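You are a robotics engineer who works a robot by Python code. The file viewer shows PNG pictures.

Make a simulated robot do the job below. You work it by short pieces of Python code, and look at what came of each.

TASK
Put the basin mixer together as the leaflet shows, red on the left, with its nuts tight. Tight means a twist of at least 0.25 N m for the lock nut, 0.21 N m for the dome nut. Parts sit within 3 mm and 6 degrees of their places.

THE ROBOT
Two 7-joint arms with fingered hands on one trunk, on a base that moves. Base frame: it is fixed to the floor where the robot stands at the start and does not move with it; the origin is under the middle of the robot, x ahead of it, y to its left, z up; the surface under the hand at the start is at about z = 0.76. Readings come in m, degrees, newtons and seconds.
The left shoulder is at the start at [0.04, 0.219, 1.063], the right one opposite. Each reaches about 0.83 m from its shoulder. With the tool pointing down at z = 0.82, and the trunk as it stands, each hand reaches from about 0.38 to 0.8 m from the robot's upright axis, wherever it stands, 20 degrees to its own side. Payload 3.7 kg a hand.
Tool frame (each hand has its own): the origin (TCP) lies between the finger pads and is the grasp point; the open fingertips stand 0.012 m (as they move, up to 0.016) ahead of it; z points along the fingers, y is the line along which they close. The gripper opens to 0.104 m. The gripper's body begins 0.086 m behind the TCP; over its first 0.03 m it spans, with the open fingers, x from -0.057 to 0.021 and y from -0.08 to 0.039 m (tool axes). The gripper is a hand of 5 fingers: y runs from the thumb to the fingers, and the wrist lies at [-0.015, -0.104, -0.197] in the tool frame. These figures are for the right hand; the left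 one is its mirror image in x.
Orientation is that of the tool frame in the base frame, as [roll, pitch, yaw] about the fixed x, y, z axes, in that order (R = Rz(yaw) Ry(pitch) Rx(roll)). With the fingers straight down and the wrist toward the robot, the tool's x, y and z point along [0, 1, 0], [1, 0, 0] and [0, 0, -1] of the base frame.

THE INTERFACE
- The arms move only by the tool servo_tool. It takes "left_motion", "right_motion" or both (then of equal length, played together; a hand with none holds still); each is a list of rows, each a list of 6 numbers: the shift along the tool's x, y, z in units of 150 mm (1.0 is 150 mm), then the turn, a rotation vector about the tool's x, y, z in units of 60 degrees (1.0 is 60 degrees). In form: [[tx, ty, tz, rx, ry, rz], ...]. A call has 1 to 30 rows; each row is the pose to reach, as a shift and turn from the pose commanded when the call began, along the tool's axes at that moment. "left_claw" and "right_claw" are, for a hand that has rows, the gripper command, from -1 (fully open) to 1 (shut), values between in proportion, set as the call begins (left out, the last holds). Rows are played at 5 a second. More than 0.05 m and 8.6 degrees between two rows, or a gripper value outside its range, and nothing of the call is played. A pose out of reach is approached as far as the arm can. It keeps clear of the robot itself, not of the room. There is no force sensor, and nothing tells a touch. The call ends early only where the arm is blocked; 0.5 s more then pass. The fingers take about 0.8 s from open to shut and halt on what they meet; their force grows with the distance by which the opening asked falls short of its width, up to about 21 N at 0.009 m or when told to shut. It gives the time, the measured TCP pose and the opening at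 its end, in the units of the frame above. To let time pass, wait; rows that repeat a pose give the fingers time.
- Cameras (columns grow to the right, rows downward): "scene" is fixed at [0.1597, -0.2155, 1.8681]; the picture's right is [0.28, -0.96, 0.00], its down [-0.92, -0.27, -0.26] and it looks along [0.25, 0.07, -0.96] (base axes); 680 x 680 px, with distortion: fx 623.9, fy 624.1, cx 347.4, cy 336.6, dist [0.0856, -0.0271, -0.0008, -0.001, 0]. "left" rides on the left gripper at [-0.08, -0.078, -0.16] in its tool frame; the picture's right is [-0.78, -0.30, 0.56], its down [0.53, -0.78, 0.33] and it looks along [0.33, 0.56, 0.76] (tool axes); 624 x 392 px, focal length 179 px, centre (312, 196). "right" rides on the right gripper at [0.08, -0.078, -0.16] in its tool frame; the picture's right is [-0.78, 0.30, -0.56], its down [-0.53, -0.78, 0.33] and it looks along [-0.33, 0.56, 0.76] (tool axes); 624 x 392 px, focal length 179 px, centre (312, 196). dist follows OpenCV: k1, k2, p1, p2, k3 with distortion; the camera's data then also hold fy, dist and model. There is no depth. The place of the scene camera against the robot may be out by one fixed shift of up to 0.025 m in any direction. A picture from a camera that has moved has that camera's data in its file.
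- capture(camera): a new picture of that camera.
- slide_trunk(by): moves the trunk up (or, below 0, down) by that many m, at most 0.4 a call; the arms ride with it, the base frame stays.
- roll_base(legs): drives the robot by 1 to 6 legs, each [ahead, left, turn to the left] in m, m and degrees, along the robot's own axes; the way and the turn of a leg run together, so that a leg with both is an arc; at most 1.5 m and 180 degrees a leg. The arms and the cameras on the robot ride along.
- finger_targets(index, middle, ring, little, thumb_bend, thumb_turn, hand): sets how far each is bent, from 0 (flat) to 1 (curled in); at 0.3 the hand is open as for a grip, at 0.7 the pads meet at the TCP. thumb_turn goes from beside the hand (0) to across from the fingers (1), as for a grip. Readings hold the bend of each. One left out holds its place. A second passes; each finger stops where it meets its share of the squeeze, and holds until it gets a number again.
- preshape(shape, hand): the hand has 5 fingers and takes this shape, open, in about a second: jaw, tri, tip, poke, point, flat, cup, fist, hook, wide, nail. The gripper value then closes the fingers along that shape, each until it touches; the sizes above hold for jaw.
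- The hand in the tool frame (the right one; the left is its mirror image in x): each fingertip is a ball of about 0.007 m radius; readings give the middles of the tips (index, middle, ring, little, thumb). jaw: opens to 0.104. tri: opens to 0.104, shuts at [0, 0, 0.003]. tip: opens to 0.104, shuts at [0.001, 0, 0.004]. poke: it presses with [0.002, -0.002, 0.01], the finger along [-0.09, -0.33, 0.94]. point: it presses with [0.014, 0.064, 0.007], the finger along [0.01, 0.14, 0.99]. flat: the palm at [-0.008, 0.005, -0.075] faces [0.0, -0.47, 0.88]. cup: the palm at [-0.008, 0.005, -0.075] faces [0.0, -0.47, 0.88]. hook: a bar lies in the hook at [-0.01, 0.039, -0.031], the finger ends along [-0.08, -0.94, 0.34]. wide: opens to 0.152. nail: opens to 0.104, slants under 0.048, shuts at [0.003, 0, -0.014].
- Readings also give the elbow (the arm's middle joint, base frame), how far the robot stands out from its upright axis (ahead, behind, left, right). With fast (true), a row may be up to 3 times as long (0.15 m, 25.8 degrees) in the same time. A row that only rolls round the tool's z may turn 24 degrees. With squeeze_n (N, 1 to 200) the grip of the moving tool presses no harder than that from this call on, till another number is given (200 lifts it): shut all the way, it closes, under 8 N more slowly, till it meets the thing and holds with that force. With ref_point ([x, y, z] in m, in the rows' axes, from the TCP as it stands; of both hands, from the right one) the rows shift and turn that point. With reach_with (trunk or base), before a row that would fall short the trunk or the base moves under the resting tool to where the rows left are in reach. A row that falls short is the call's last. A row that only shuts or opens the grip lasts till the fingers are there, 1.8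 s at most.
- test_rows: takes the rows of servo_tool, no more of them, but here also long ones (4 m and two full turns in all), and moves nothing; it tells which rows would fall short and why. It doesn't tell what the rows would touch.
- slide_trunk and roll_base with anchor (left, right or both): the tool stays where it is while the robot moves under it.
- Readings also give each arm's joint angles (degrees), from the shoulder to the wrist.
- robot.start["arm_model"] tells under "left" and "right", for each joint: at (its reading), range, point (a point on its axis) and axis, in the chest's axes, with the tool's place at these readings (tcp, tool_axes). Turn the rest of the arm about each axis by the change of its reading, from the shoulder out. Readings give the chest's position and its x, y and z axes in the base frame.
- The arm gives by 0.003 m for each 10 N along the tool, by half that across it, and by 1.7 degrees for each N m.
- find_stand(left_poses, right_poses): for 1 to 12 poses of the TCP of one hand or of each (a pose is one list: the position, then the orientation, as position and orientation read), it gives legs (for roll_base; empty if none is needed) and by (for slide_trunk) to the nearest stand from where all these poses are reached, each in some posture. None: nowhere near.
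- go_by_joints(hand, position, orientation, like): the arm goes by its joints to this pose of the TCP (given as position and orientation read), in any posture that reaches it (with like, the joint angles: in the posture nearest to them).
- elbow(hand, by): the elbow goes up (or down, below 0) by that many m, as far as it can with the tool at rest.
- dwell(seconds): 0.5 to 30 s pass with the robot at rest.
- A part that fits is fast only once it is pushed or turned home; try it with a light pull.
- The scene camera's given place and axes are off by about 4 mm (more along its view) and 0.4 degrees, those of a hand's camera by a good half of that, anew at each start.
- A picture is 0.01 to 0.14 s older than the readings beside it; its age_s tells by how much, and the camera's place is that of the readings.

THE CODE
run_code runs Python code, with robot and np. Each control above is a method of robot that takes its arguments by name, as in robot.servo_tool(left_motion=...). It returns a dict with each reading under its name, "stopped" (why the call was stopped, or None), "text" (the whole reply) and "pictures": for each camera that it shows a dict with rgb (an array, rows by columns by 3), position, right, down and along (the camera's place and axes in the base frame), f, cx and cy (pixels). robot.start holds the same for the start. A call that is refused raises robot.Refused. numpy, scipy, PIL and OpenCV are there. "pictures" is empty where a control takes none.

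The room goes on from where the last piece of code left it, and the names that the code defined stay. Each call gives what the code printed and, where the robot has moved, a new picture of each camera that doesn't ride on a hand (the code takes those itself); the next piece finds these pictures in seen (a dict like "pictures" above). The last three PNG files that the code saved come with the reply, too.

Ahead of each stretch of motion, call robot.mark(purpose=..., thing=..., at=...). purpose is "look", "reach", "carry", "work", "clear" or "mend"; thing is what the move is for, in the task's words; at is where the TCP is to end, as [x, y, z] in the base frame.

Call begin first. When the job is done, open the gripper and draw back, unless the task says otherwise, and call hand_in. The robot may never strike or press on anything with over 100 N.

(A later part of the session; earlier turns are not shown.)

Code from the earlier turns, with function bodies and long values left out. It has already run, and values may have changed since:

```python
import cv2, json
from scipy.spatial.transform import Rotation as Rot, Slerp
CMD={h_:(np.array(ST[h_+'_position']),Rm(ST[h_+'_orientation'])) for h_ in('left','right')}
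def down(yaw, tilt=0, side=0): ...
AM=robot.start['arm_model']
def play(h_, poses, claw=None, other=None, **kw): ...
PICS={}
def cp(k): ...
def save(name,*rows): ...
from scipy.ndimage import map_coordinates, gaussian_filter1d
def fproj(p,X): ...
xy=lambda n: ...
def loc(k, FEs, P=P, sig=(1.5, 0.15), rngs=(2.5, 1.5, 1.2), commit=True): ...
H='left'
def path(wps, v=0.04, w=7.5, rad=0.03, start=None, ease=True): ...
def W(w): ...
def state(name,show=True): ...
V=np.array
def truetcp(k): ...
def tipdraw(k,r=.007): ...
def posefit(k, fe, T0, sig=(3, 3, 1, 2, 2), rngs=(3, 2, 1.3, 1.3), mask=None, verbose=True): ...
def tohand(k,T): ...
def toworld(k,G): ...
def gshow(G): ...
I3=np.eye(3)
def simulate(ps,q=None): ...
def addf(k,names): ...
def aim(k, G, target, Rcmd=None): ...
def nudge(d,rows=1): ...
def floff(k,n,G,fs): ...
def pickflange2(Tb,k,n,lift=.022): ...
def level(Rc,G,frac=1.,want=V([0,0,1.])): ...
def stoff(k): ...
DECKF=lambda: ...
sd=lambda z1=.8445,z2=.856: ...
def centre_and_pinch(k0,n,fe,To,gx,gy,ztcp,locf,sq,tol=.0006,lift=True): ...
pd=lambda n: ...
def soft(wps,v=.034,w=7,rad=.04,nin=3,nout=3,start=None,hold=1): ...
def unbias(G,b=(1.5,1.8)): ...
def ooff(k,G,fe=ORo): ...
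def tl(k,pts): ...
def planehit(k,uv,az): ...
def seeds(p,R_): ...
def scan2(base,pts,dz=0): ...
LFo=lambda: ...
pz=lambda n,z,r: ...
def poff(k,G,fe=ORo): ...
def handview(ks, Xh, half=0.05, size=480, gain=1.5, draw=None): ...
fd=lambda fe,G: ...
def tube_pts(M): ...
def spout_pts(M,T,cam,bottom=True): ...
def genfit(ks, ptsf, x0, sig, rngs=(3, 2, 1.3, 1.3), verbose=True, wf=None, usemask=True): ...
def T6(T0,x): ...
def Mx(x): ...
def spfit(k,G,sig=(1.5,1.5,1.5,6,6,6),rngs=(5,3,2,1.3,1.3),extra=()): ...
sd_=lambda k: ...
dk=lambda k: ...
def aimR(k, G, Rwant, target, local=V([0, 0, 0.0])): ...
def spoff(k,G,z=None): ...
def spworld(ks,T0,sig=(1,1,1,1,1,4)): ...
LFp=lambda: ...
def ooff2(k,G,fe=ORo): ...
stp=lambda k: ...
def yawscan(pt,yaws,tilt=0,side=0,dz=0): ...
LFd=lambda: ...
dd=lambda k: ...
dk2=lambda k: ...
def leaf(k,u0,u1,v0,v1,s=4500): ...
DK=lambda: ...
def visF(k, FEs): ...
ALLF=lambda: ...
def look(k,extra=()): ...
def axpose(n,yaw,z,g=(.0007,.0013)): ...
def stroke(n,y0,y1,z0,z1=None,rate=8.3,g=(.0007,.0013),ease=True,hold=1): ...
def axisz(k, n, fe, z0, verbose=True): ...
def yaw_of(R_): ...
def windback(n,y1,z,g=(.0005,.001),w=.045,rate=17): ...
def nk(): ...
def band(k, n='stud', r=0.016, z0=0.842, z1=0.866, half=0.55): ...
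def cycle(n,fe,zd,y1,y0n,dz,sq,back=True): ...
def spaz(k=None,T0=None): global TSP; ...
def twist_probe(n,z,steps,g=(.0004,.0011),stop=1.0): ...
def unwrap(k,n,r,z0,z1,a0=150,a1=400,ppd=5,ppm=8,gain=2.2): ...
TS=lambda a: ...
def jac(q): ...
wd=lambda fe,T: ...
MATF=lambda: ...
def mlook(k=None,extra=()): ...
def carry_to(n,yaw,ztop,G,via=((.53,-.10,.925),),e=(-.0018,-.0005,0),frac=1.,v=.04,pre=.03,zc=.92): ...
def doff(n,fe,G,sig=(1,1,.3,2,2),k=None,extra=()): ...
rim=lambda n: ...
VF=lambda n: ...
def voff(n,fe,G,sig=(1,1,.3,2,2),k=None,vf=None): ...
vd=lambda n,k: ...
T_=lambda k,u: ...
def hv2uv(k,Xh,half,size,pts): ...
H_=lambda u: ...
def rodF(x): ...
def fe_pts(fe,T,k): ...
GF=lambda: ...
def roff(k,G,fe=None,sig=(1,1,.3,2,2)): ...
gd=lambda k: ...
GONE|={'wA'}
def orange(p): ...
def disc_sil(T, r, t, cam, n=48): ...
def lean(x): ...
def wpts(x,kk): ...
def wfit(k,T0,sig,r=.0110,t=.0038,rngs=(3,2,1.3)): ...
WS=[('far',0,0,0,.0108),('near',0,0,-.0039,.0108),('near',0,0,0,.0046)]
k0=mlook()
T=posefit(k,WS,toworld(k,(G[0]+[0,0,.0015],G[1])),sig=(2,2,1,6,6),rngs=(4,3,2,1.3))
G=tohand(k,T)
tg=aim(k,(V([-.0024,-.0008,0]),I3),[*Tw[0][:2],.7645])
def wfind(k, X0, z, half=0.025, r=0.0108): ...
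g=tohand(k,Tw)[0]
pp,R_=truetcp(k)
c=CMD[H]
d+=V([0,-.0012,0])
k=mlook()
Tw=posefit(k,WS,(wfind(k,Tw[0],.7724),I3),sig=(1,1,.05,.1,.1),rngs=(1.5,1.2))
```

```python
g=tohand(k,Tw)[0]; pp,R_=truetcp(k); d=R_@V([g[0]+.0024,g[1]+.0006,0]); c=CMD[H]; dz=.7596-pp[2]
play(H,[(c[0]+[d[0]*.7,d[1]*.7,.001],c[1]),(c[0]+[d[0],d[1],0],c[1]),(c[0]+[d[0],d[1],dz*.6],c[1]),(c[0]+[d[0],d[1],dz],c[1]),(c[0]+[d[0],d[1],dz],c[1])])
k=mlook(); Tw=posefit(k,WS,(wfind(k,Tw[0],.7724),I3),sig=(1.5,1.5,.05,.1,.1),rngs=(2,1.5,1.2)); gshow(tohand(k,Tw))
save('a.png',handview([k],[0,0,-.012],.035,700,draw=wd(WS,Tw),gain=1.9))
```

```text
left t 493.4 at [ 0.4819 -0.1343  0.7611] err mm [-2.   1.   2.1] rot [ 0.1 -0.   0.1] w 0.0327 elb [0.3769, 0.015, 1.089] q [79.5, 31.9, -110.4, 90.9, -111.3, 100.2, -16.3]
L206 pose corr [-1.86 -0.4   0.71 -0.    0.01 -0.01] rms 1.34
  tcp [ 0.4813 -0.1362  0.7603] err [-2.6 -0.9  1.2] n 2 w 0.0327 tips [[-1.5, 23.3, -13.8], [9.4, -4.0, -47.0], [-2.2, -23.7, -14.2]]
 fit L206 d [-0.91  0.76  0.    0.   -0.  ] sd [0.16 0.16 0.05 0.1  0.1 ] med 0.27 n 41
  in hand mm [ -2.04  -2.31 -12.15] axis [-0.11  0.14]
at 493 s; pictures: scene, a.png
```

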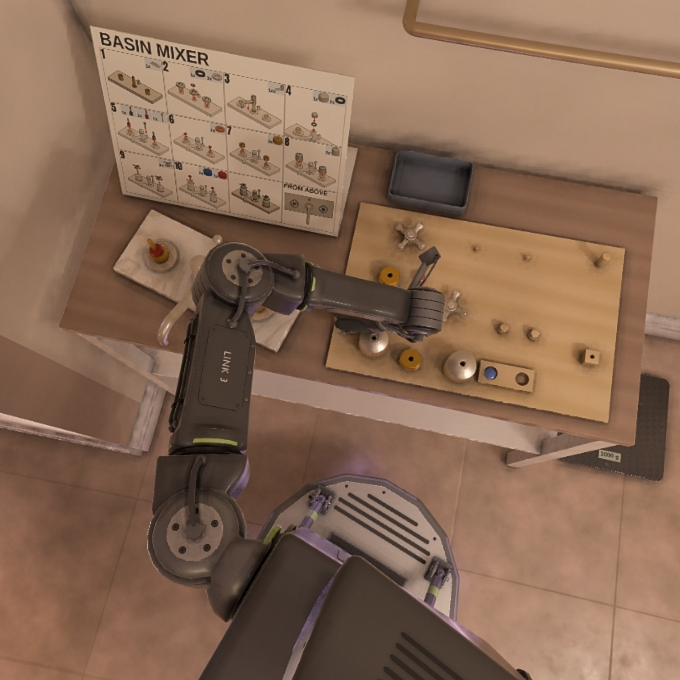

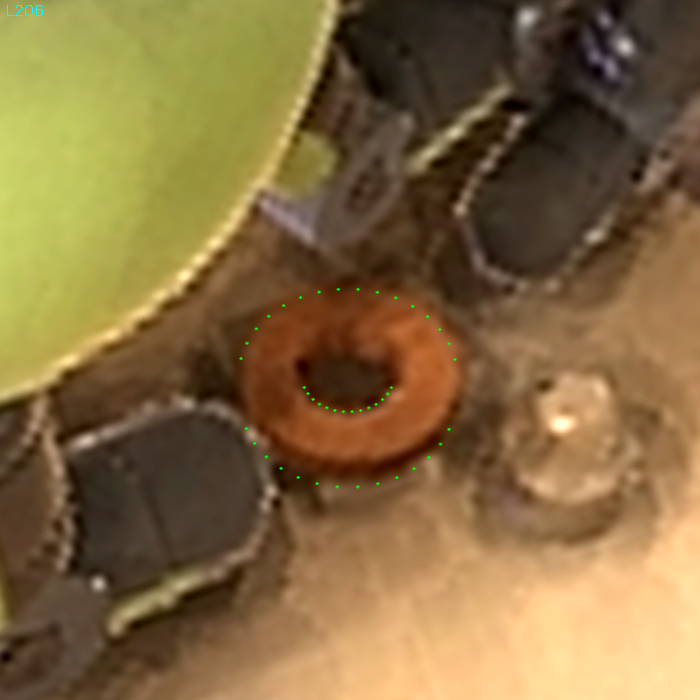

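```python
import inspect
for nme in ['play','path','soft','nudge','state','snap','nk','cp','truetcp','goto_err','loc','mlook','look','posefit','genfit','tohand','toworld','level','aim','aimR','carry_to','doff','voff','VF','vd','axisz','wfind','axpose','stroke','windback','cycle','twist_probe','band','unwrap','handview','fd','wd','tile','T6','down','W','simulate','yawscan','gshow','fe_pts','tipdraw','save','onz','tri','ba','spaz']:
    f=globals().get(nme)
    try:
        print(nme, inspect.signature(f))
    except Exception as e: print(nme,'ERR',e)
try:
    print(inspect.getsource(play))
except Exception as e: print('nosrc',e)
print(WS); print(Tw); print(GONE)
state()
```

```text
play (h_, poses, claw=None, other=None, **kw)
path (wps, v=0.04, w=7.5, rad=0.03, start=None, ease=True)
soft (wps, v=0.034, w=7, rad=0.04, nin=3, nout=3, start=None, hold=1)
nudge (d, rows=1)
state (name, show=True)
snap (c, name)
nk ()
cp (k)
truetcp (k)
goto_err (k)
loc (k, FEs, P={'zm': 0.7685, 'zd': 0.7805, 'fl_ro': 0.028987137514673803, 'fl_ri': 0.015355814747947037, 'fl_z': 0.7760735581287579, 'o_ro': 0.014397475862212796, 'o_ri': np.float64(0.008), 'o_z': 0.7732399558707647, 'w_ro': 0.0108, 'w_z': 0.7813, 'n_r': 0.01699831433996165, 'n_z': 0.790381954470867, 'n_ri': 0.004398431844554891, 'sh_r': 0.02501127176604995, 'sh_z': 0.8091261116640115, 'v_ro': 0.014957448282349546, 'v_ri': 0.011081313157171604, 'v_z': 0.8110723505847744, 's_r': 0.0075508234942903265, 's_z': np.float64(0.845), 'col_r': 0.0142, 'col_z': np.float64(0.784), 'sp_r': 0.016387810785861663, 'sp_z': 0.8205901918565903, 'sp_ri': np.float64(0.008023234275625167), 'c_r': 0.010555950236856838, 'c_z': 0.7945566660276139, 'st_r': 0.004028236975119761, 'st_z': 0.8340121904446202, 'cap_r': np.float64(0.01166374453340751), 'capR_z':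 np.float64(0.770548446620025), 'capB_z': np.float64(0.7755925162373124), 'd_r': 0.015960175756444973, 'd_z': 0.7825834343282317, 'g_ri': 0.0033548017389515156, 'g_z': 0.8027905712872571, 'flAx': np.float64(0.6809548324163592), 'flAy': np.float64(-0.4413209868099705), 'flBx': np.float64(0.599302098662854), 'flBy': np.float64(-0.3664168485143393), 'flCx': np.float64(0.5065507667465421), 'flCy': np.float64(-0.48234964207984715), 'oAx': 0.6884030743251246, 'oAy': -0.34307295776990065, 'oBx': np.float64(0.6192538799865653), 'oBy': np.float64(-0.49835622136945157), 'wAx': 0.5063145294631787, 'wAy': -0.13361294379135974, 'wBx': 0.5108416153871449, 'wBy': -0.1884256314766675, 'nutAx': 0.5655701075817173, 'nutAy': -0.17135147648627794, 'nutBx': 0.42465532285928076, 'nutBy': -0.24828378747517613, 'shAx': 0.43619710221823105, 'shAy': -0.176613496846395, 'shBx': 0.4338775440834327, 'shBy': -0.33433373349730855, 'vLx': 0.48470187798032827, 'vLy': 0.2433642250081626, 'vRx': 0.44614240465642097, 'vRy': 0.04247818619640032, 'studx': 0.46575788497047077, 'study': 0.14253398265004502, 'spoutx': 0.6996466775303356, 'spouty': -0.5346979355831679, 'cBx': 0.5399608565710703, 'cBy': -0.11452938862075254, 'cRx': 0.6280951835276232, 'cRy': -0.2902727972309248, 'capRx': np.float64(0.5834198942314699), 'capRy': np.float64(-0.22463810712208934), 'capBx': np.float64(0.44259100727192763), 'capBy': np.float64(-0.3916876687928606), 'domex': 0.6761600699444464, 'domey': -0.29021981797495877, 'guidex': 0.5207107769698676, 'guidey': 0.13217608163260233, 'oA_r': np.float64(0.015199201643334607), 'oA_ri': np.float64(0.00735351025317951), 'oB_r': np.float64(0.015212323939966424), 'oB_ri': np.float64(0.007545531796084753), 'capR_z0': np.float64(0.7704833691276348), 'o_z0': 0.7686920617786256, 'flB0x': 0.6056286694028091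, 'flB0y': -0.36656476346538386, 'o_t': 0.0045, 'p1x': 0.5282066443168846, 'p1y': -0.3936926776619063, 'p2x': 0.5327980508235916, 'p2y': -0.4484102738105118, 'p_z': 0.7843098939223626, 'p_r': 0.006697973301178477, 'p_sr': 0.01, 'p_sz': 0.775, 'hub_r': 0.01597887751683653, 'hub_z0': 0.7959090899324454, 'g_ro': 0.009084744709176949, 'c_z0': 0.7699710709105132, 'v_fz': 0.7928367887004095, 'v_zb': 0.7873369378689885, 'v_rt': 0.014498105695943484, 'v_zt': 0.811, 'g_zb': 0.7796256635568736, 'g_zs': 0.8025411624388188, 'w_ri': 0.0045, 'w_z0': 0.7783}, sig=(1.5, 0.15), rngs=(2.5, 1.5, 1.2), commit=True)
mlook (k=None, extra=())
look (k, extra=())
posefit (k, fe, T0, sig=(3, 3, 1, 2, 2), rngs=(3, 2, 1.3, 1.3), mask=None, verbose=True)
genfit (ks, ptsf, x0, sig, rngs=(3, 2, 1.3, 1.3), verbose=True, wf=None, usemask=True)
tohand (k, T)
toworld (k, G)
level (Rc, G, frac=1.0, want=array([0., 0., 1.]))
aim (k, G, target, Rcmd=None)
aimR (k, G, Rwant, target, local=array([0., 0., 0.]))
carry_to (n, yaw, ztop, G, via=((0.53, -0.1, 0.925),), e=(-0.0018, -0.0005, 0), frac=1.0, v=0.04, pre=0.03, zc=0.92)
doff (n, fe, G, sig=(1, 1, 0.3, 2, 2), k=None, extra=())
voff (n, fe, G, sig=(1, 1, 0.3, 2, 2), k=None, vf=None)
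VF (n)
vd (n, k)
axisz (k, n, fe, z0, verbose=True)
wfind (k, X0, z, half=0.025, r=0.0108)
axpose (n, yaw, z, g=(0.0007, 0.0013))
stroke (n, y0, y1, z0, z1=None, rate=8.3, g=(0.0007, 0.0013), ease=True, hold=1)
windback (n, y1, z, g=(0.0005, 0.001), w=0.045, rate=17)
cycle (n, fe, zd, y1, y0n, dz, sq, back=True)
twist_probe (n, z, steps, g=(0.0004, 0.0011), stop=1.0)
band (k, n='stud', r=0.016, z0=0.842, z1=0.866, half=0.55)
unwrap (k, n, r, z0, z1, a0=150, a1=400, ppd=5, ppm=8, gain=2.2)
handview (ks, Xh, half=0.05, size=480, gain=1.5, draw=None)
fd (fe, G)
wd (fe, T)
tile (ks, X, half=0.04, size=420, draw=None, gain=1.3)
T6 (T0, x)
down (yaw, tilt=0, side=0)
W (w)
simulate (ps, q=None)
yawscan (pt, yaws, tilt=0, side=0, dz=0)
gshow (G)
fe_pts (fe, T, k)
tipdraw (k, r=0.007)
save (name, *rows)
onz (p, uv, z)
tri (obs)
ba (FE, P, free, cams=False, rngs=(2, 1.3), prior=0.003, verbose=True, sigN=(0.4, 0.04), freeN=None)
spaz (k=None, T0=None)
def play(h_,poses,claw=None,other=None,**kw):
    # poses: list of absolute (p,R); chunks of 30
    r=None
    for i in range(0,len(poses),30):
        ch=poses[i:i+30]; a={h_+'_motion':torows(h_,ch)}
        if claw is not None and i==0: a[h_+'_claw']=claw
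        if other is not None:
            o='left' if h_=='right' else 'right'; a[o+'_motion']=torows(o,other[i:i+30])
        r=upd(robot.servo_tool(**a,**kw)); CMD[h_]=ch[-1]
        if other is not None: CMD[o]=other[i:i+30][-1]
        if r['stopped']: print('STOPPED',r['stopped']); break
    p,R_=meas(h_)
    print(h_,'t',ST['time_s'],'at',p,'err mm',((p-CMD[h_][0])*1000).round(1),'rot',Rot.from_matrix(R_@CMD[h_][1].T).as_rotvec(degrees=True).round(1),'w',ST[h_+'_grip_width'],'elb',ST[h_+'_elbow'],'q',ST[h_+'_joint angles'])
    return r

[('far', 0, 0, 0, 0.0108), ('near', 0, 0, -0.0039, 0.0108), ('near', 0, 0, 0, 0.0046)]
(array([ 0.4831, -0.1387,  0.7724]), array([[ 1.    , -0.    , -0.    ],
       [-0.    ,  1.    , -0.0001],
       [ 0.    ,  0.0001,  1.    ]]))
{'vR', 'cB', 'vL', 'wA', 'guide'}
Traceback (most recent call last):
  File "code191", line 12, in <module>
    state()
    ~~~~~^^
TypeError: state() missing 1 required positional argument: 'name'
at 493 s; pictures: none, as the robot has not moved
```

```python
print(list(PICS.keys())[:30])
k='L206'
save('a.png',handview([k],[-.002,-.002,-.012],.04,600,draw=lambda kk: tipdraw(kk)+wd(WS,Tw)(kk)))
```

```text
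['L0', 'L1', 'R0', 'R1', 'S0', 'S1', 'L2', 'S2', 'R2', 'L3', 'S3', 'L4', 'L5', 'L5b', 'L6', 'L7', 'L8a', 'L8', 'L9', 'L10', 'L11', 'L12', 'L13', 'L14', 'L15', 'L16', 'R16', 'L17', 'L18a', 'L18']
at 493 s; pictures: a.png
```

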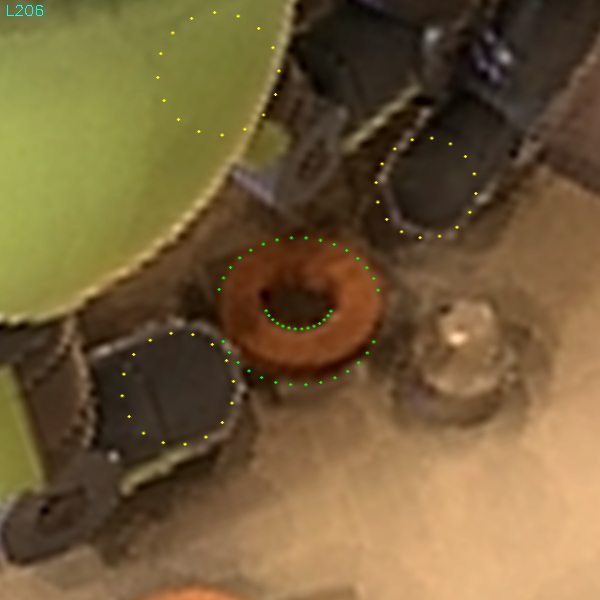

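```python
robot.mark(purpose='reach',thing='washer',at=[.4832,-.1386,.760])
play(H,[CMD[H]],claw=1,squeeze_n=5)
k=mlook()
X=wfind(k,Tw[0],.772); print(X, tohand(k,(X,I3))[0]*1000)
save('a.png',handview(['L206',k],[-.002,-.002,-.012],.04,600,draw=lambda kk: tipdraw(kk)))
```

```text
left t 494.1 at [ 0.4824 -0.1341  0.761 ] err mm [-1.5  1.2  2. ] rot [ 0.1 -0.   0.1] w 0.0228 elb [0.3769, 0.015, 1.089] q [79.5, 31.9, -110.4, 90.8, -111.3, 100.1, -16.3]
L207 pose corr [-1.95 -0.27  0.87 -0.    0.01 -0.01] rms 1.32
  tcp [ 0.4818 -0.1358  0.7603] err [-2.1 -0.5  1.3] n 2 w 0.0228 tips [[-2.9, 15.8, -13.7], [9.4, -4.0, -47.0], [-2.0, -18.2, -15.2]]
[ 0.4834 -0.1362  0.772 ] [ -1.6596  -0.1922 -11.6917]
at 494 s; pictures: scene, a.png
```

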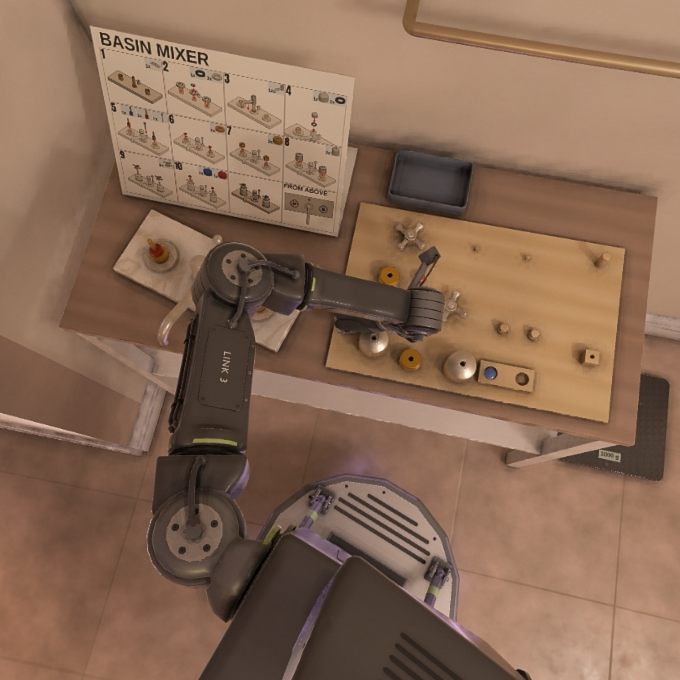

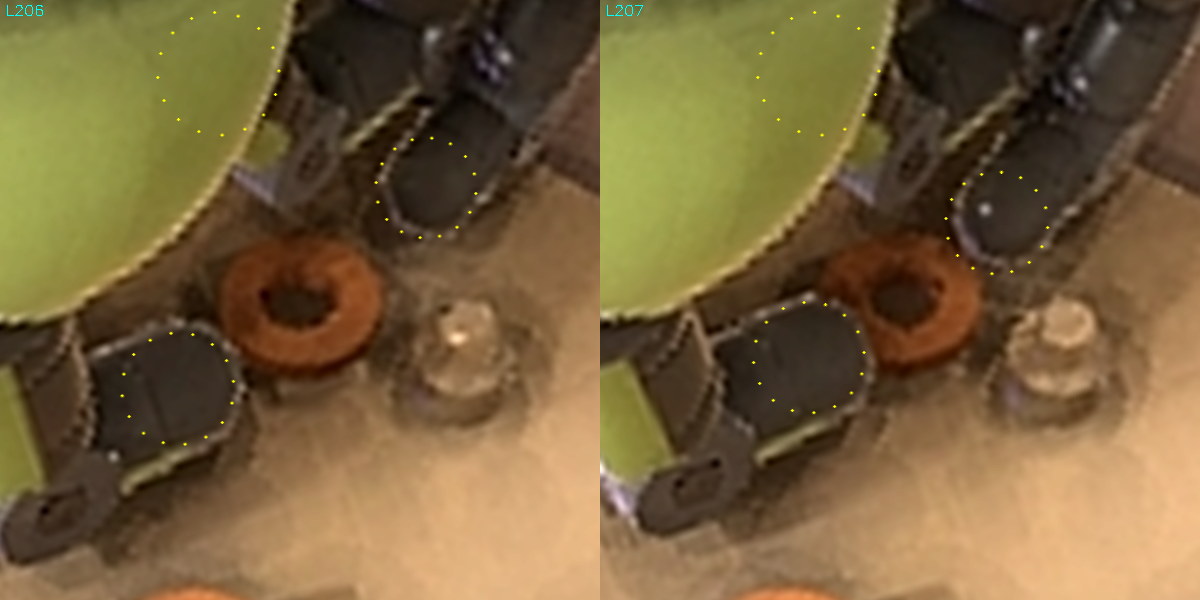

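```python
for kk,p in PICS.items():
    if p['cam']!='left': continue
    t=np.array(p['st']['left_fingertips'])*1000
    if t[0,2]<-8 and t[4,2]<-8 and t[1,2]<-30:
        print(kk,p['st']['time_s'],p['st']['left_grip_width'],t[0].round(1),t[4].round(1),round(np.linalg.norm(t[0]-t[4]),1),'z',truetcp(kk)[0][2].round(4) if 'tcp' in p or True else '',p['st']['left_bend'])
```

```text
Traceback (most recent call last):
  File "code196", line 4, in <module>
    t=np.array(p['st']['left_fingertips'])*1000
               ~^^^^^^
KeyError: 'st'
at 494 s; pictures: none, as the robot has not moved
```

```python
for kk,p in PICS.items():
    if p.get('cam')!='left' or 'st' not in p: continue
    t=np.array(p['st']['left_fingertips'])*1000
    if t[0,2]<-8 and t[4,2]<-8 and t[1,2]<-30:
        print(kk,p['st']['time_s'],p['st']['left_grip_width'],t[0].round(1),t[4].round(1),round(np.linalg.norm(t[0]-t[4]),1),'z',truetcp(kk)[0][2].round(4),p['st']['left_bend'])
```

```text
L13 23.4 0.0276 [ -3.7  17.6 -14.9] [ -1.9 -22.5 -16. ] 40.2 z 0.7861 [0.72, 0.94, 0.96, 0.96, 0.5, 1.0]
L14 24.8 0.0268 [ -1.5  19.8 -13.6] [ -1.4 -20.8 -15.3] 40.6 z 0.7641 [0.71, 0.93, 0.95, 0.96, 0.5, 1.0]
L15 25.9 0.0149 [ -2.7  11.5 -14. ] [ -1.7 -20.3 -15.1] 31.8 z 0.7596 [0.74, 0.93, 0.95, 0.96, 0.5, 1.0]
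L16 27.2 0.0046 [ -6.2   8.  -12.3] [ -3.4 -14.4 -14.9] 22.7 z 0.7885 [0.75, 0.99, 1.0, 1.0, 0.5, 1.0]
L17 30.3 0.0029 [ -7.3   6.7 -11.7] [ -3.5 -15.5 -14.2] 22.7 z 0.7877 [0.75, 1.0, 1.0, 1.0, 0.5, 1.0]
L18a 31.4 0.0035 [ -7.3   6.7 -11.7] [ -3.5 -15.5 -14.2] 22.7 z 0.7763 [0.75, 1.0, 1.0, 1.0, 0.5, 1.0]
L18 34.3 0.018 [ -3.4  15.7 -12.7] [ -2.8 -17.2 -15.2] 33.0 z 0.8254 [0.72, 0.93, 0.95, 0.96, 0.5, 1.0]
L31 62.0 0.0254 [ -1.2  18.1 -14.4] [ -1.9 -21.  -15. ] 39.1 z 0.7767 [0.72, 0.93, 0.95, 0.96, 0.5, 1.0]
L32 63.2 0.0241 [ -3.1  18.1 -14.5] [ -1.3 -19.5 -15.7] 37.7 z 0.7622 [0.72, 0.93, 0.95, 0.96, 0.5, 1.0]
L33 64.7 0.0074 [ -3.1   9.6 -13.1] [ -3.  -14.1 -14.9] 23.8 z 0.7614 [0.74, 0.96, 0.98, 0.99, 0.5, 1.0]
L34 66.2 0.0069 [ -3.1   9.6 -13.1] [ -2.  -12.6 -15.1] 22.3 z 0.7971 [0.74, 1.0, 1.0, 1.0, 0.5, 1.0]
L35 69.1 0.0077 [ -4.    9.  -14.2] [ -2.9 -14.4 -14.2] 23.4 z 0.772 [0.75, 1.0, 1.0, 1.0, 0.5, 1.0]
L36 74.0 0.0241 [ -1.5  20.3 -13.7] [ -2.2 -19.7 -15.3] 40.0 z 0.7757 [0.71, 0.93, 0.95, 0.96, 0.5, 1.0]
L37 75.2 0.024 [ -1.8  18.9 -13.6] [ -2.2 -19.7 -15.3] 38.6 z 0.7632 [0.71, 0.93, 0.95, 0.96, 0.5, 1.0]
L38 76.7 0.0083 [ -2.4   9.8 -14.5] [ -3.7 -14.3 -15. ] 24.1 z 0.7618 [0.74, 0.96, 0.98, 0.99, 0.5, 1.0]
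L39 78.2 0.0 [ -3.8   5.  -13.6] [ -1.1  -8.1 -14.5] 13.4 z 0.8017 [0.76, 0.93, 0.95, 0.96, 0.5, 1.0]
L40 79.8 0.023 [ -1.4  17.9 -13.8] [ -2.1 -19.  -15.8] 37.0 z 0.764 [0.72, 0.93, 0.95, 0.96, 0.5, 1.0]
L41 81.3 0.0087 [ -3.9   9.8 -13.7] [ -2.4 -13.4 -14.8] 23.3 z 0.7602 [0.74, 0.97, 0.99, 1.0, 0.5, 1.0]
L42 82.9 0.0082 [ -3.5  10.2 -12.7] [ -3.1 -13.5 -16.2] 24.0 z 0.7961 [0.74, 1.0, 1.0, 1.0, 0.5, 1.0]
L43 86.2 0.0086 [ -4.4  10.6 -13.6] [ -2.8 -14.1 -14.3] 24.8 z 0.779 [0.75, 1.0, 1.0, 1.0, 0.5, 1.0]
L54 125.8 0.0249 [ -1.7  20.3 -14.4] [ -1.9 -20.4 -14.8] 40.7 z 0.7998 [0.71, 0.93, 0.95, 0.96, 0.5, 1.0]
L55 127.3 0.025 [ -1.7  20.3 -14.4] [ -1.9 -20.4 -14.8] 40.7 z 0.7713 [0.71, 0.93, 0.95, 0.96, 0.5, 1.0]
L56 128.6 0.0089 [ -3.5  10.6 -13.7] [ -3.1 -14.3 -14.9] 24.9 z 0.7699 [0.74, 0.95, 0.96, 0.97, 0.5, 1.0]
L57 129.9 0.0072 [ -3.1  10.2 -12.9] [ -2.4 -14.1 -14.7] 24.4 z 0.7905 [0.74, 0.99, 1.0, 1.0, 0.5, 1.0]
L58 132.2 0.0081 [ -2.8   9.7 -14. ] [ -2.4 -14.1 -14.7] 23.8 z 0.7679 [0.75, 1.0, 1.0, 1.0, 0.5, 1.0]
L66 159.6 0.0405 [ -1.5  26.7 -13.9] [ -1.6 -28.1 -14.8] 54.8 z 0.7798 [0.65, 0.93, 0.95, 0.96, 0.43, 1.0]
L67 160.7 0.0405 [ -1.5  26.7 -13.9] [ -1.6 -28.1 -14.8] 54.8 z 0.7606 [0.65, 0.93, 0.95, 0.96, 0.43, 1.0]
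L68 161.8 0.0238 [ -1.8  17.4 -12.9] [ -2.3 -22.2 -15.2] 39.7 z 0.7604 [0.72, 0.93, 0.95, 0.96, 0.5, 1.0]
L69 163.1 0.0219 [ -2.9  18.5 -14.1] [ -2.5 -20.  -15.5] 38.5 z 0.79 [0.72, 0.99, 1.0, 1.0, 0.5, 1.0]
L70 168.4 0.0 [ -3.8   3.7 -14. ] [ -3.1  -7.6 -14.7] 11.3 z 0.8591 [0.76, 0.99, 1.0, 1.0, 0.5, 1.0]
L71 173.4 0.0373 [ -1.7  25.4 -13. ] [ -2.6 -26.6 -15.4] 52.1 z 0.7758 [0.66, 0.93, 0.95, 0.96, 0.45, 1.0]
L72a 174.4 0.0374 [ -1.7  25.4 -13. ] [ -2.6 -26.6 -15.4] 52.1 z 0.7604 [0.66, 0.93, 0.95, 0.96, 0.45, 1.0]
L73 175.5 0.0266 [ -3.3  17.6 -13.9] [ -2.  -22.4 -15.6] 40.1 z 0.7595 [0.72, 0.94, 0.96, 0.97, 0.5, 1.0]
L74 176.6 0.0238 [ -3.   16.9 -14.4] [ -2.5 -20.1 -14.6] 37.0 z 0.7802 [0.72, 0.97, 0.98, 0.99, 0.5, 1.0]
L75 178.5 0.0237 [ -3.   16.9 -14.4] [ -2.5 -20.1 -14.6] 37.0 z 0.8014 [0.72, 0.97, 0.98, 0.99, 0.5, 1.0]
L76 180.2 0.0216 [ -2.1  18.1 -12.9] [ -2.1 -19.5 -15. ] 37.7 z 0.7828 [0.72, 0.97, 0.99, 0.99, 0.5, 1.0]
L77 181.3 0.0216 [ -2.1  18.1 -12.9] [ -2.1 -19.5 -15. ] 37.7 z 0.7722 [0.72, 0.97, 0.99, 0.99, 0.5, 1.0]
L87 210.5 0.0374 [ -1.9  27.2 -12.5] [ -1.7 -27.1 -15.1] 54.4 z 0.7743 [0.65, 0.93, 0.95, 0.96, 0.45, 1.0]
L88a 211.6 0.0376 [ -2.   25.5 -14.3] [ -1.7 -27.1 -15.1] 52.6 z 0.7606 [0.65, 0.93, 0.95, 0.96, 0.45, 1.0]
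L88b 212.3 0.0377 [ -2.   25.5 -14.3] [ -1.7 -27.1 -15.1] 52.6 z 0.7618 [0.65, 0.93, 0.95, 0.96, 0.45, 1.0]
L88c 212.9 0.0377 [ -2.   25.5 -14.3] [ -1.7 -27.1 -15.1] 52.6 z 0.7618 [0.65, 0.93, 0.95, 0.96, 0.45, 1.0]
L89 213.6 0.0379 [ -2.   25.5 -14.3] [ -1.7 -27.1 -15.1] 52.6 z 0.7601 [0.66, 0.93, 0.95, 0.96, 0.45, 1.0]
L90 214.3 0.0278 [ -1.8  20.1 -14.3] [ -1.9 -20.6 -14.6] 40.7 z 0.7605 [0.71, 0.93, 0.95, 0.96, 0.5, 1.0]
L91 216.0 0.0231 [ -2.   18.5 -13.4] [ -1.9 -20.6 -14.6] 39.1 z 0.7934 [0.71, 0.97, 0.98, 0.99, 0.5, 1.0]
L92 218.5 0.0227 [ -2.5  18.  -13.9] [ -1.9 -20.6 -14.6] 38.6 z 0.7841 [0.72, 0.97, 0.98, 0.99, 0.5, 1.0]
L92b 218.5 0.0227 [ -2.5  18.  -13.9] [ -1.9 -20.6 -14.6] 38.6 z 0.784 [0.72, 0.97, 0.98, 0.99, 0.5, 1.0]
L93 219.2 0.0227 [ -2.5  18.  -13.9] [ -1.9 -20.6 -14.6] 38.6 z 0.7804 [0.72, 0.97, 0.98, 0.99, 0.5, 1.0]
L94 220.1 0.023 [ -2.5  18.  -13.9] [ -1.9 -20.6 -14.6] 38.6 z 0.7711 [0.72, 0.97, 0.98, 0.99, 0.5, 1.0]
L95 222.6 0.0404 [ -1.6  26.6 -13.9] [ -1.1 -27.5 -14.7] 54.1 z 0.8464 [0.64, 0.93, 0.95, 0.96, 0.43, 1.0]
L197 479.0 0.0411 [ -0.9  27.1 -13.6] [ -1.6 -28.  -14.3] 55.1 z 0.7771 [0.64, 0.93, 0.95, 0.96, 0.43, 1.0]
L198 480.7 0.0411 [ -0.9  27.1 -13.6] [ -1.6 -28.  -14.3] 55.1 z 0.7752 [0.64, 0.93, 0.95, 0.96, 0.43, 1.0]
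L199 483.8 0.0342 [ -2.8  24.4 -14. ] [ -2.  -24.6 -15.3] 49.0 z 0.7717 [0.68, 0.93, 0.95, 0.96, 0.49, 1.0]
L200 484.8 0.0345 [ -2.8  24.4 -14. ] [ -2.  -24.6 -15.3] 49.0 z 0.7605 [0.69, 0.93, 0.95, 0.96, 0.49, 1.0]
L201 485.8 0.0243 [ -3.7  18.6 -14.2] [ -2.4 -20.5 -14.9] 39.1 z 0.7604 [0.72, 0.93, 0.95, 0.96, 0.5, 1.0]
L202 487.5 0.001 [ -4.    4.1 -14.4] [ -2.5 -12.1 -14.6] 16.3 z 0.7926 [0.76, 0.93, 0.95, 0.96, 0.5, 1.0]
L203 489.6 0.0321 [ -1.5  23.3 -13.8] [ -1.7 -24.2 -14.4] 47.5 z 0.7642 [0.7, 0.93, 0.95, 0.96, 0.5, 1.0]
L204 491.2 0.0318 [ -1.5  23.3 -13.8] [ -1.4 -23.  -16.3] 46.4 z 0.7625 [0.7, 0.93, 0.95, 0.96, 0.5, 1.0]
L205 492.3 0.0327 [ -1.5  23.3 -13.8] [ -2.1 -24.3 -14.5] 47.6 z 0.7653 [0.7, 0.93, 0.95, 0.96, 0.49, 1.0]
L206 493.4 0.0327 [ -1.5  23.3 -13.8] [ -2.2 -23.7 -14.2] 47.0 z 0.7603 [0.7, 0.93, 0.95, 0.96, 0.5, 1.0]
L207 494.1 0.0228 [ -2.9  15.8 -13.7] [ -2.  -18.2 -15.2] 34.0 z 0.7603 [0.73, 0.93, 0.95, 0.96, 0.5, 1.0]
at 494 s; pictures: none, as the robot has not moved
```

```python
c=CMD[H]; play(H,[(c[0]+[0,0,.0011],c[1])]*2,claw=1,squeeze_n=6)
k=mlook()
X=wfind(k,Tw[0],.772); print(X, tohand(k,(X,I3))[0]*1000)
save('a.png',handview(['L207',k],[-.002,-.002,-.012],.04,600,draw=lambda kk: tipdraw(kk)))
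```

```text
left t 495.0 at [ 0.4815 -0.1354  0.7611] err mm [-2.4 -0.1  1. ] rot [ 0.  -0.   0.1] w 0.0151 elb [0.3769, 0.015, 1.089] q [79.7, 32.0, -110.3, 91.2, -111.2, 100.2, -16.3]
L208 pose corr [-2.27 -1.69  1.03 -0.    0.01 -0.01] rms 1.54
  tcp [ 0.4812 -0.1363  0.7616] err [-2.8 -0.9  1.5] n 2 w 0.0151 tips [[-2.5, 10.4, -13.2], [9.0, -3.2, -47.7], [-3.0, -21.0, -15.3]]
[ 0.4831 -0.1414  0.772 ] [ -2.4505  -4.966  -10.3961]
at 495 s; pictures: scene, a.png
```

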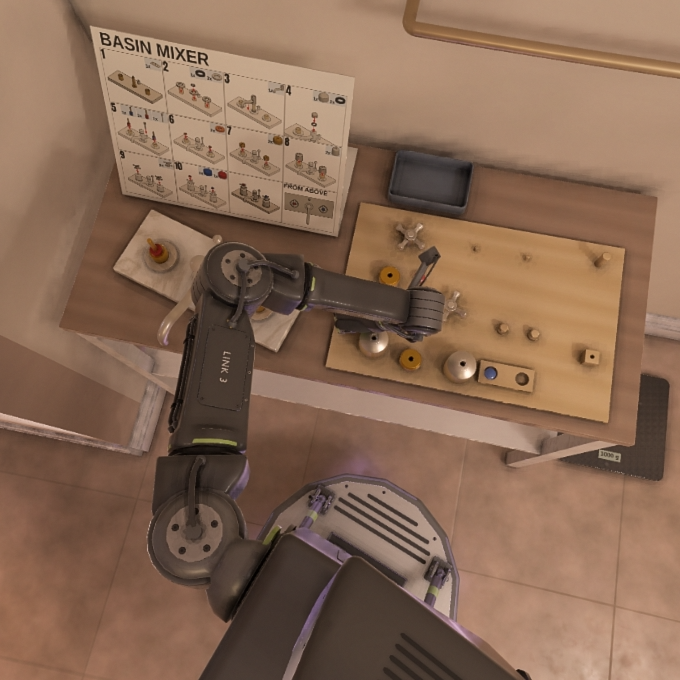

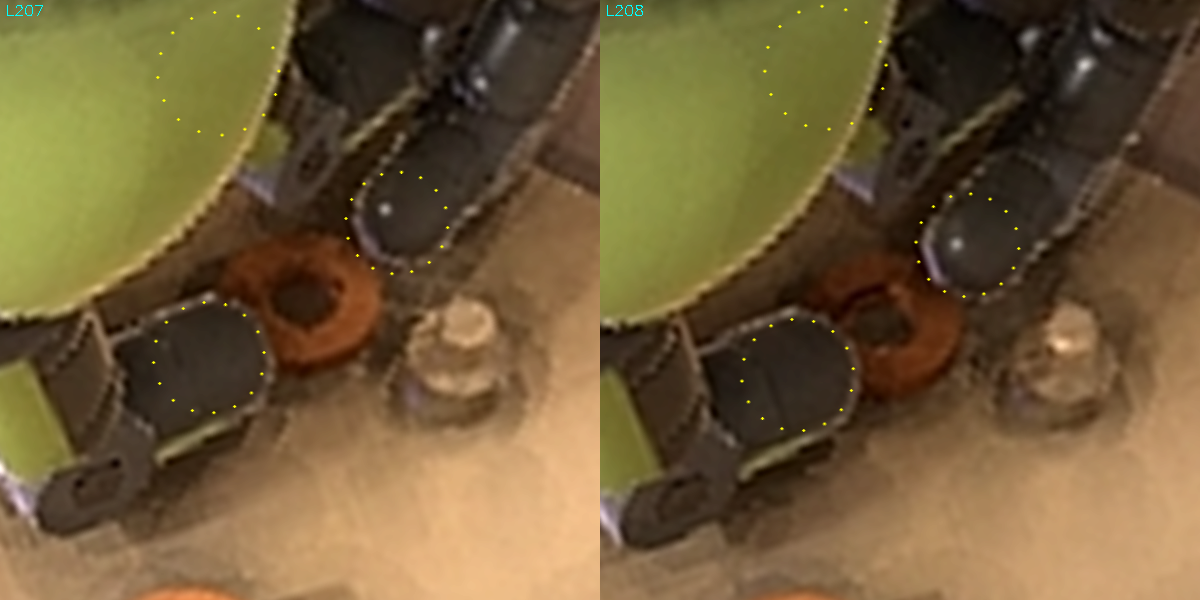

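```python
robot.mark(purpose='carry',thing='washer',at=[*xy('vL'),.85])
c=CMD[H]; play(H,[(c[0]+[0,0,z],c[1]) for z in (.002,.006,.013,.021,.028,.032)])
k=mlook()
Gw=tohand(k,(truetcp(k)[0]+truetcp(k)[1]@V([-.0025,-.005,-.0110]),I3))
save('a.png',handview(['L208',k],[-.002,-.002,-.012],.04,600,draw=lambda kk: tipdraw(kk)+fd(WS,Gw)(kk)))
```

```text
left t 496.6 at [ 0.48   -0.1347  0.7931] err mm [-3.9  0.6  1. ] rot [ 0.  -0.   0.1] w 0.014 elb [0.3769, 0.0232, 1.1041] q [82.9, 33.7, -108.9, 94.9, -109.0, 103.5, -16.2]
L209 pose corr [-0.86 -2.22 -0.12 -0.    0.01 -0.01] rms 1.23
  tcp [ 0.48   -0.136   0.7931] err [-3.9 -0.6  1. ] n 2 w 0.014 tips [[-2.5, 10.4, -13.2], [7.5, -2.6, -59.5], [-3.1, -20.1, -13.9]]
at 497 s; pictures: scene, a.png
```

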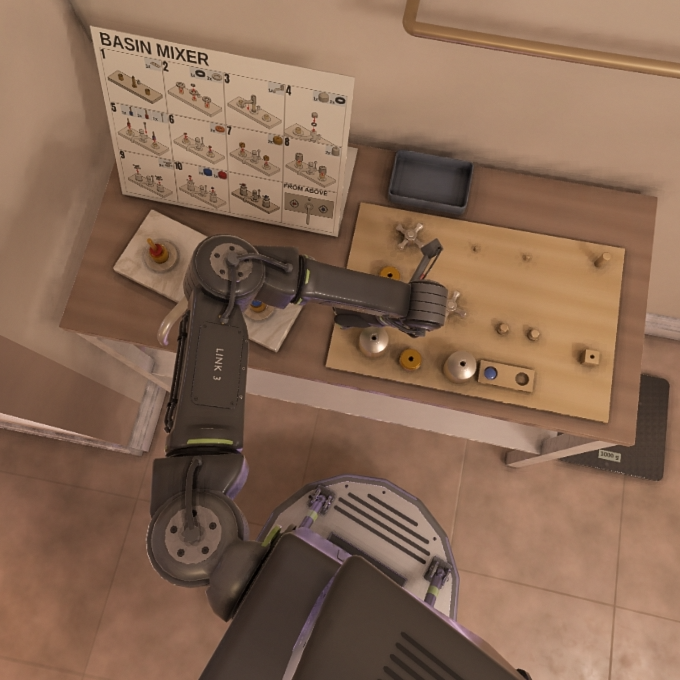

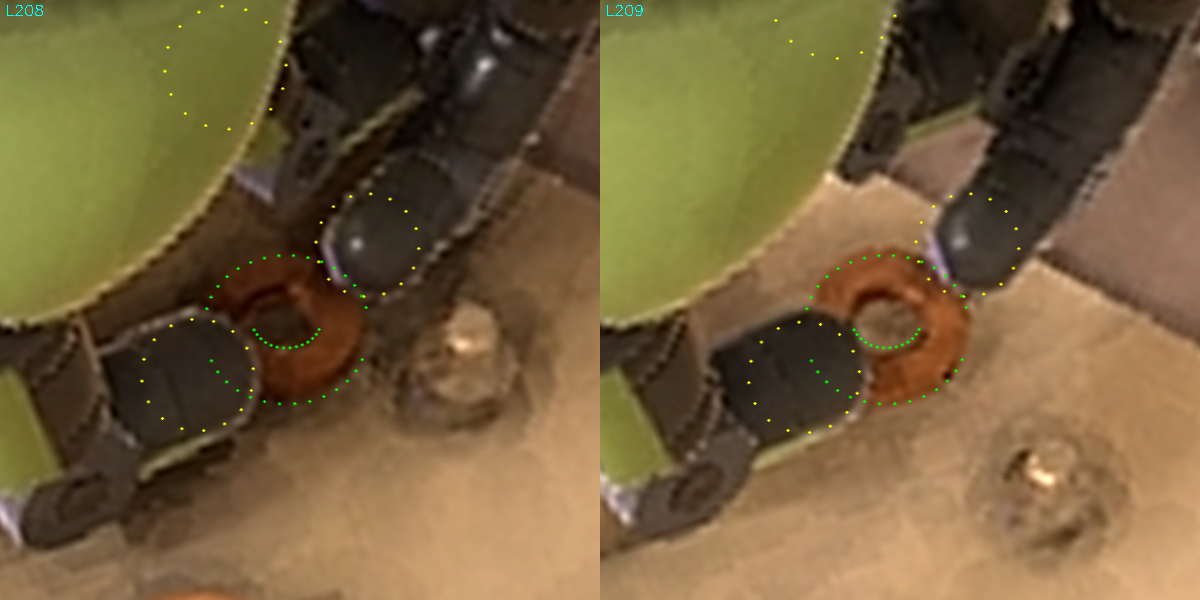

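```python
def wseg(k,Xh,half=.02,size=400):
    # orange mask in a virtual view
    p=cp(k); pp,R_=truetcp(k); X=pp+R_@V(Xh); d=X-p['position']; a=d/np.linalg.norm(d); rt=np.cross(a,-R_[:,2]); rt/=np.linalg.norm(rt); dn=np.cross(a,rt)
    return a
WS2=[('far',0,0,0,.0108),('near',0,0,-.003,.0108),('near',0,0,0,.0046),('far',0,0,-.003,.0046)]
for fe in (WS,WS2):
    T=posefit(k,fe,toworld(k,Gw),sig=(2,2,1.,12,12),rngs=(3,2,1.3,1.3)); G1=tohand(k,T); gshow(G1); print(np.degrees(T[1][:2,2]))
# flat washer for thickness
def pts(x,kk):
    fe=[('far',0,0,0,.0108+x[3]/1000),('near',0,0,-.003+x[2]/1000,.0108+x[3]/1000),('near',0,0,0,.0046+x[4]/1000),('far',0,0,-.003+x[2]/1000,.0046+x[4]/1000)]
    return fe_pts(fe,(V([.4832+x[0]/1000,-.1386+x[1]/1000,.7685+.003-x[2]/1000]),I3),kk)
x=genfit(['L206'],pts,np.zeros(5),[2,2,1.5,1,1],(2,1.5,1.2))
save('a.png',np.hstack([handview([k],[-.002,-.005,-.012],.022,600,gain=2,draw=fd(WS2,G1)),handview(['L206'],[-.002,-.002,-.012],.022,600,gain=2,draw=lambda kk:[(pts(x,kk)[0],(0,255,0))])]))
```

```text
fit L209 d [ 0.15 -0.05 -0.01  9.97  5.3 ] sd [0.4  0.49 0.87 3.11 3.27] med 0.16 n 39
  in hand mm [ -2.65  -5.04 -10.99] axis [-6.26 -9.25]
[ 5.2666 -9.909 ]
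 fit L209 d [ 0.34 -0.16  0.16 10.86  5.12] sd [0.4  0.48 0.87 2.66 2.54] med 0.18 n 55
  in hand mm [ -2.85  -5.13 -11.16] axis [ -6.15 -10.14]
[  5.0813 -10.7795]
 x [-0.49  0.48 -0.61  0.15  0.6 ] 
 sd [0.26 0.28 0.82 0.28 0.22] med 0.21 n 58
at 497 s; pictures: a.png
```

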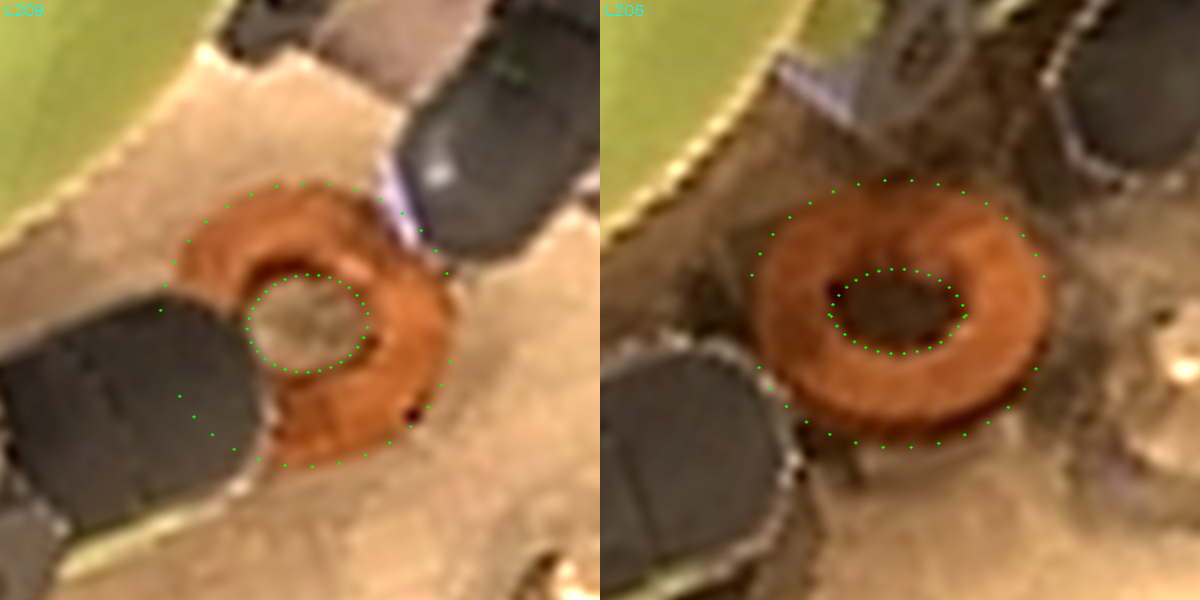

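```python
Gw=G1; WS=[('far',0,0,0,.0108),('near',0,0,-.0032,.0108),('near',0,0,0,.0048),('far',0,0,-.0032,.0048)]
Rc=level(down(85),Gw,.9); e=V([-.0025,-.0005,.0005])
tg=(V([*xy('vR'),.865])-Rc@Gw[0]-e,Rc); c=CMD[H]; sl=Slerp([0,1],Rot.from_matrix([c[1],Rc]))
ps=soft([(V([.481,-.125,.85]),sl(.15).as_matrix()),(V([.455,.0,.868]),sl(.9).as_matrix()),tg],v=.026,w=4,rad=.04,nin=2,nout=4)
simulate(ps); print(tg[0]); print(np.array([p for p,_ in ps]).round(3)); print(AM[H]['range'])
```

```text
sim: rows 13 margin 8.6 elbow ymax 0.206 end q [  92.   77. -110.  119. -119.   94.  -33.] [0.24   0.2059 1.1422]
[0.4472 0.0464 0.8524]
[[ 0.484 -0.134  0.8  ]
 [ 0.483 -0.131  0.817]
 [ 0.48  -0.122  0.841]
 [ 0.476 -0.1    0.853]
 [ 0.471 -0.075  0.857]
 [ 0.466 -0.053  0.86 ]
 [ 0.461 -0.028  0.864]
 [ 0.456 -0.003  0.865]
 [ 0.452  0.017  0.862]
 [ 0.45   0.032  0.857]
 [ 0.448  0.042  0.854]
 [ 0.447  0.046  0.852]
 [ 0.447  0.046  0.852]]
[[-66.0, 170.0], [-23.0, 147.0], [-147.0, 147.0], [2.0, 144.0], [-164.0, 164.0], [-115.0, 115.0], [-172.0, 172.0]]
at 497 s; pictures: none, as the robot has not moved
```

```python
robot.mark(purpose='carry',thing='washer',at=tg[0].round(4).tolist())
play(H,ps)
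k,T,Gn,o=voff('vR',WS,Gw,sig=(1.5,1.5,.3,5,5))
ST_=lambda n,z=.854:[(pz(n,z,.004),(255,0,0))]
save('a.png',handview([k],[-.002,-.005,.012],.05,700,draw=lambda kk: fd(WS,Gn)(kk)+vd('vR',kk)+ST_('vR')))
```

```text
left t 500.1 at [0.4448 0.0475 0.8517] err mm [-2.4  1.1 -0.7] rot [-0.2  0.2  0.2] w 0.0139 elb [0.2428, 0.2044, 1.1537] q [98.4, 76.0, -117.3, 119.8, -117.8, 92.7, -31.6]
L210 pose corr [ 0.1  -2.05  0.97 -0.   -0.    0.  ] rms 1.07
 fit L210 d [-0.18  0.2  -0.01 -7.56  6.8 ] sd [0.16 0.16 0.3  1.94 2.16] med 0.14 n 54
  in hand mm [ -2.65  -4.95 -11.21] axis [-12.23  -2.01]
  L210 off [  1.2  -1.5 864.7] tilt [7.4 6.5] err [-1.2 -2.2  0.2] 0.0139
at 500 s; pictures: scene, a.png
```

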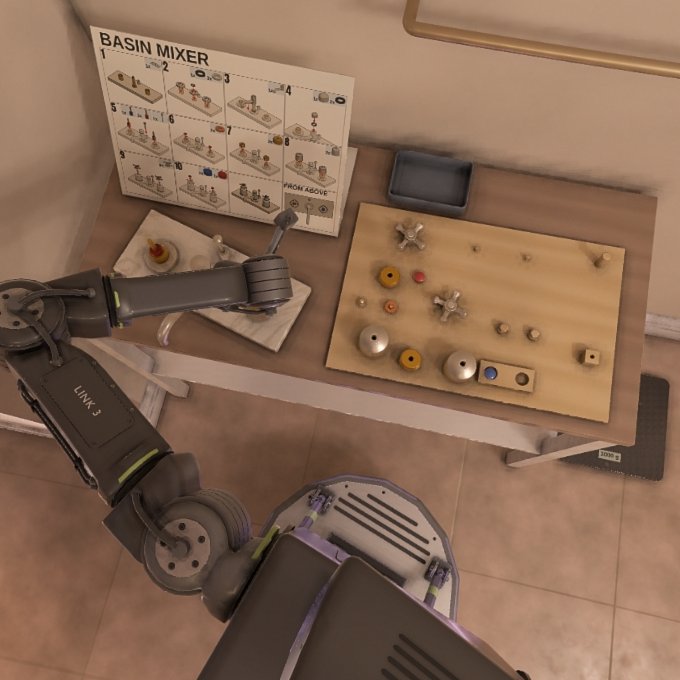

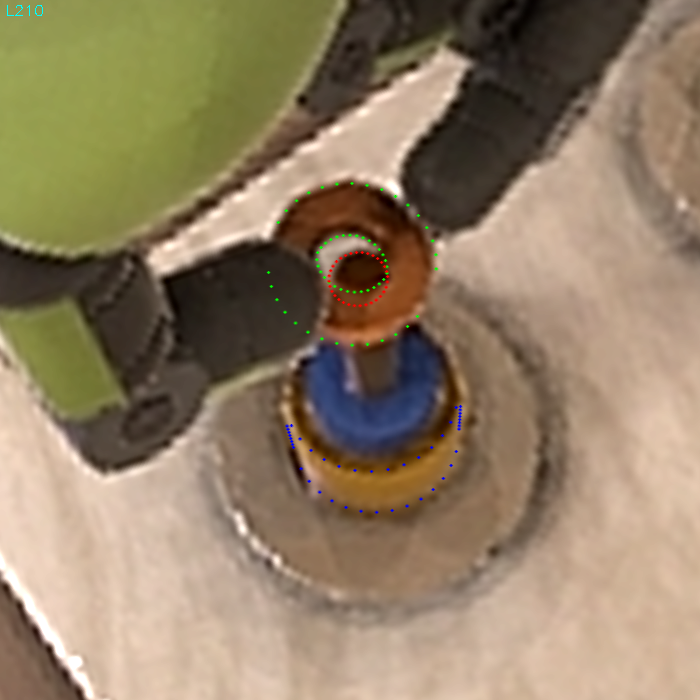

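```python
def hpts(G0,fe):
    def f(x,kk):
        G=(G0[0]+x[:3]/1000,Rot.from_rotvec(np.radians([x[3],x[4],0])).as_matrix()@G0[1]); return fe_pts(fe,toworld(kk,G),kk)
    return f
def hG(G0,x): return (G0[0]+x[:3]/1000,Rot.from_rotvec(np.radians([x[3],x[4],0])).as_matrix()@G0[1])
for ks in (['L209'],['L210'],['L209','L210']):
    x=genfit(ks,hpts(Gn,WS),np.zeros(5),[1,1,.3,15,15],(2,1.3,1.2)); G2=hG(Gn,x); gshow(G2)
save('a.png',handview(['L208','L209','L210'],[-.002,-.005,-.011],.018,500,gain=2),handview(['L208','L209','L210'],[-.002,-.005,-.011],.018,500,gain=2,draw=fd(WS,G2)))
```

```text
x [-0.41  0.03  0.02 -7.06 -3.93] 
 sd [0.21 0.21 0.29 2.98 2.42] med 0.26 n 55
  in hand mm [ -3.06  -4.92 -11.18] axis [-8.39 -8.92]
 x [-0.05  0.07  0.01  2.67  2.22] 
 sd [0.2  0.19 0.29 2.15 2.28] med 0.15 n 53
  in hand mm [ -2.71  -4.88 -11.19] axis [-14.39   0.59]
 x [-0.23  0.05 -0.   -0.6  -0.05] 
 sd [0.17 0.17 0.29 1.82 1.69] med 0.23 n 103
  in hand mm [ -2.88  -4.9  -11.21] axis [-12.18  -2.59]
at 500 s; pictures: a.png
```

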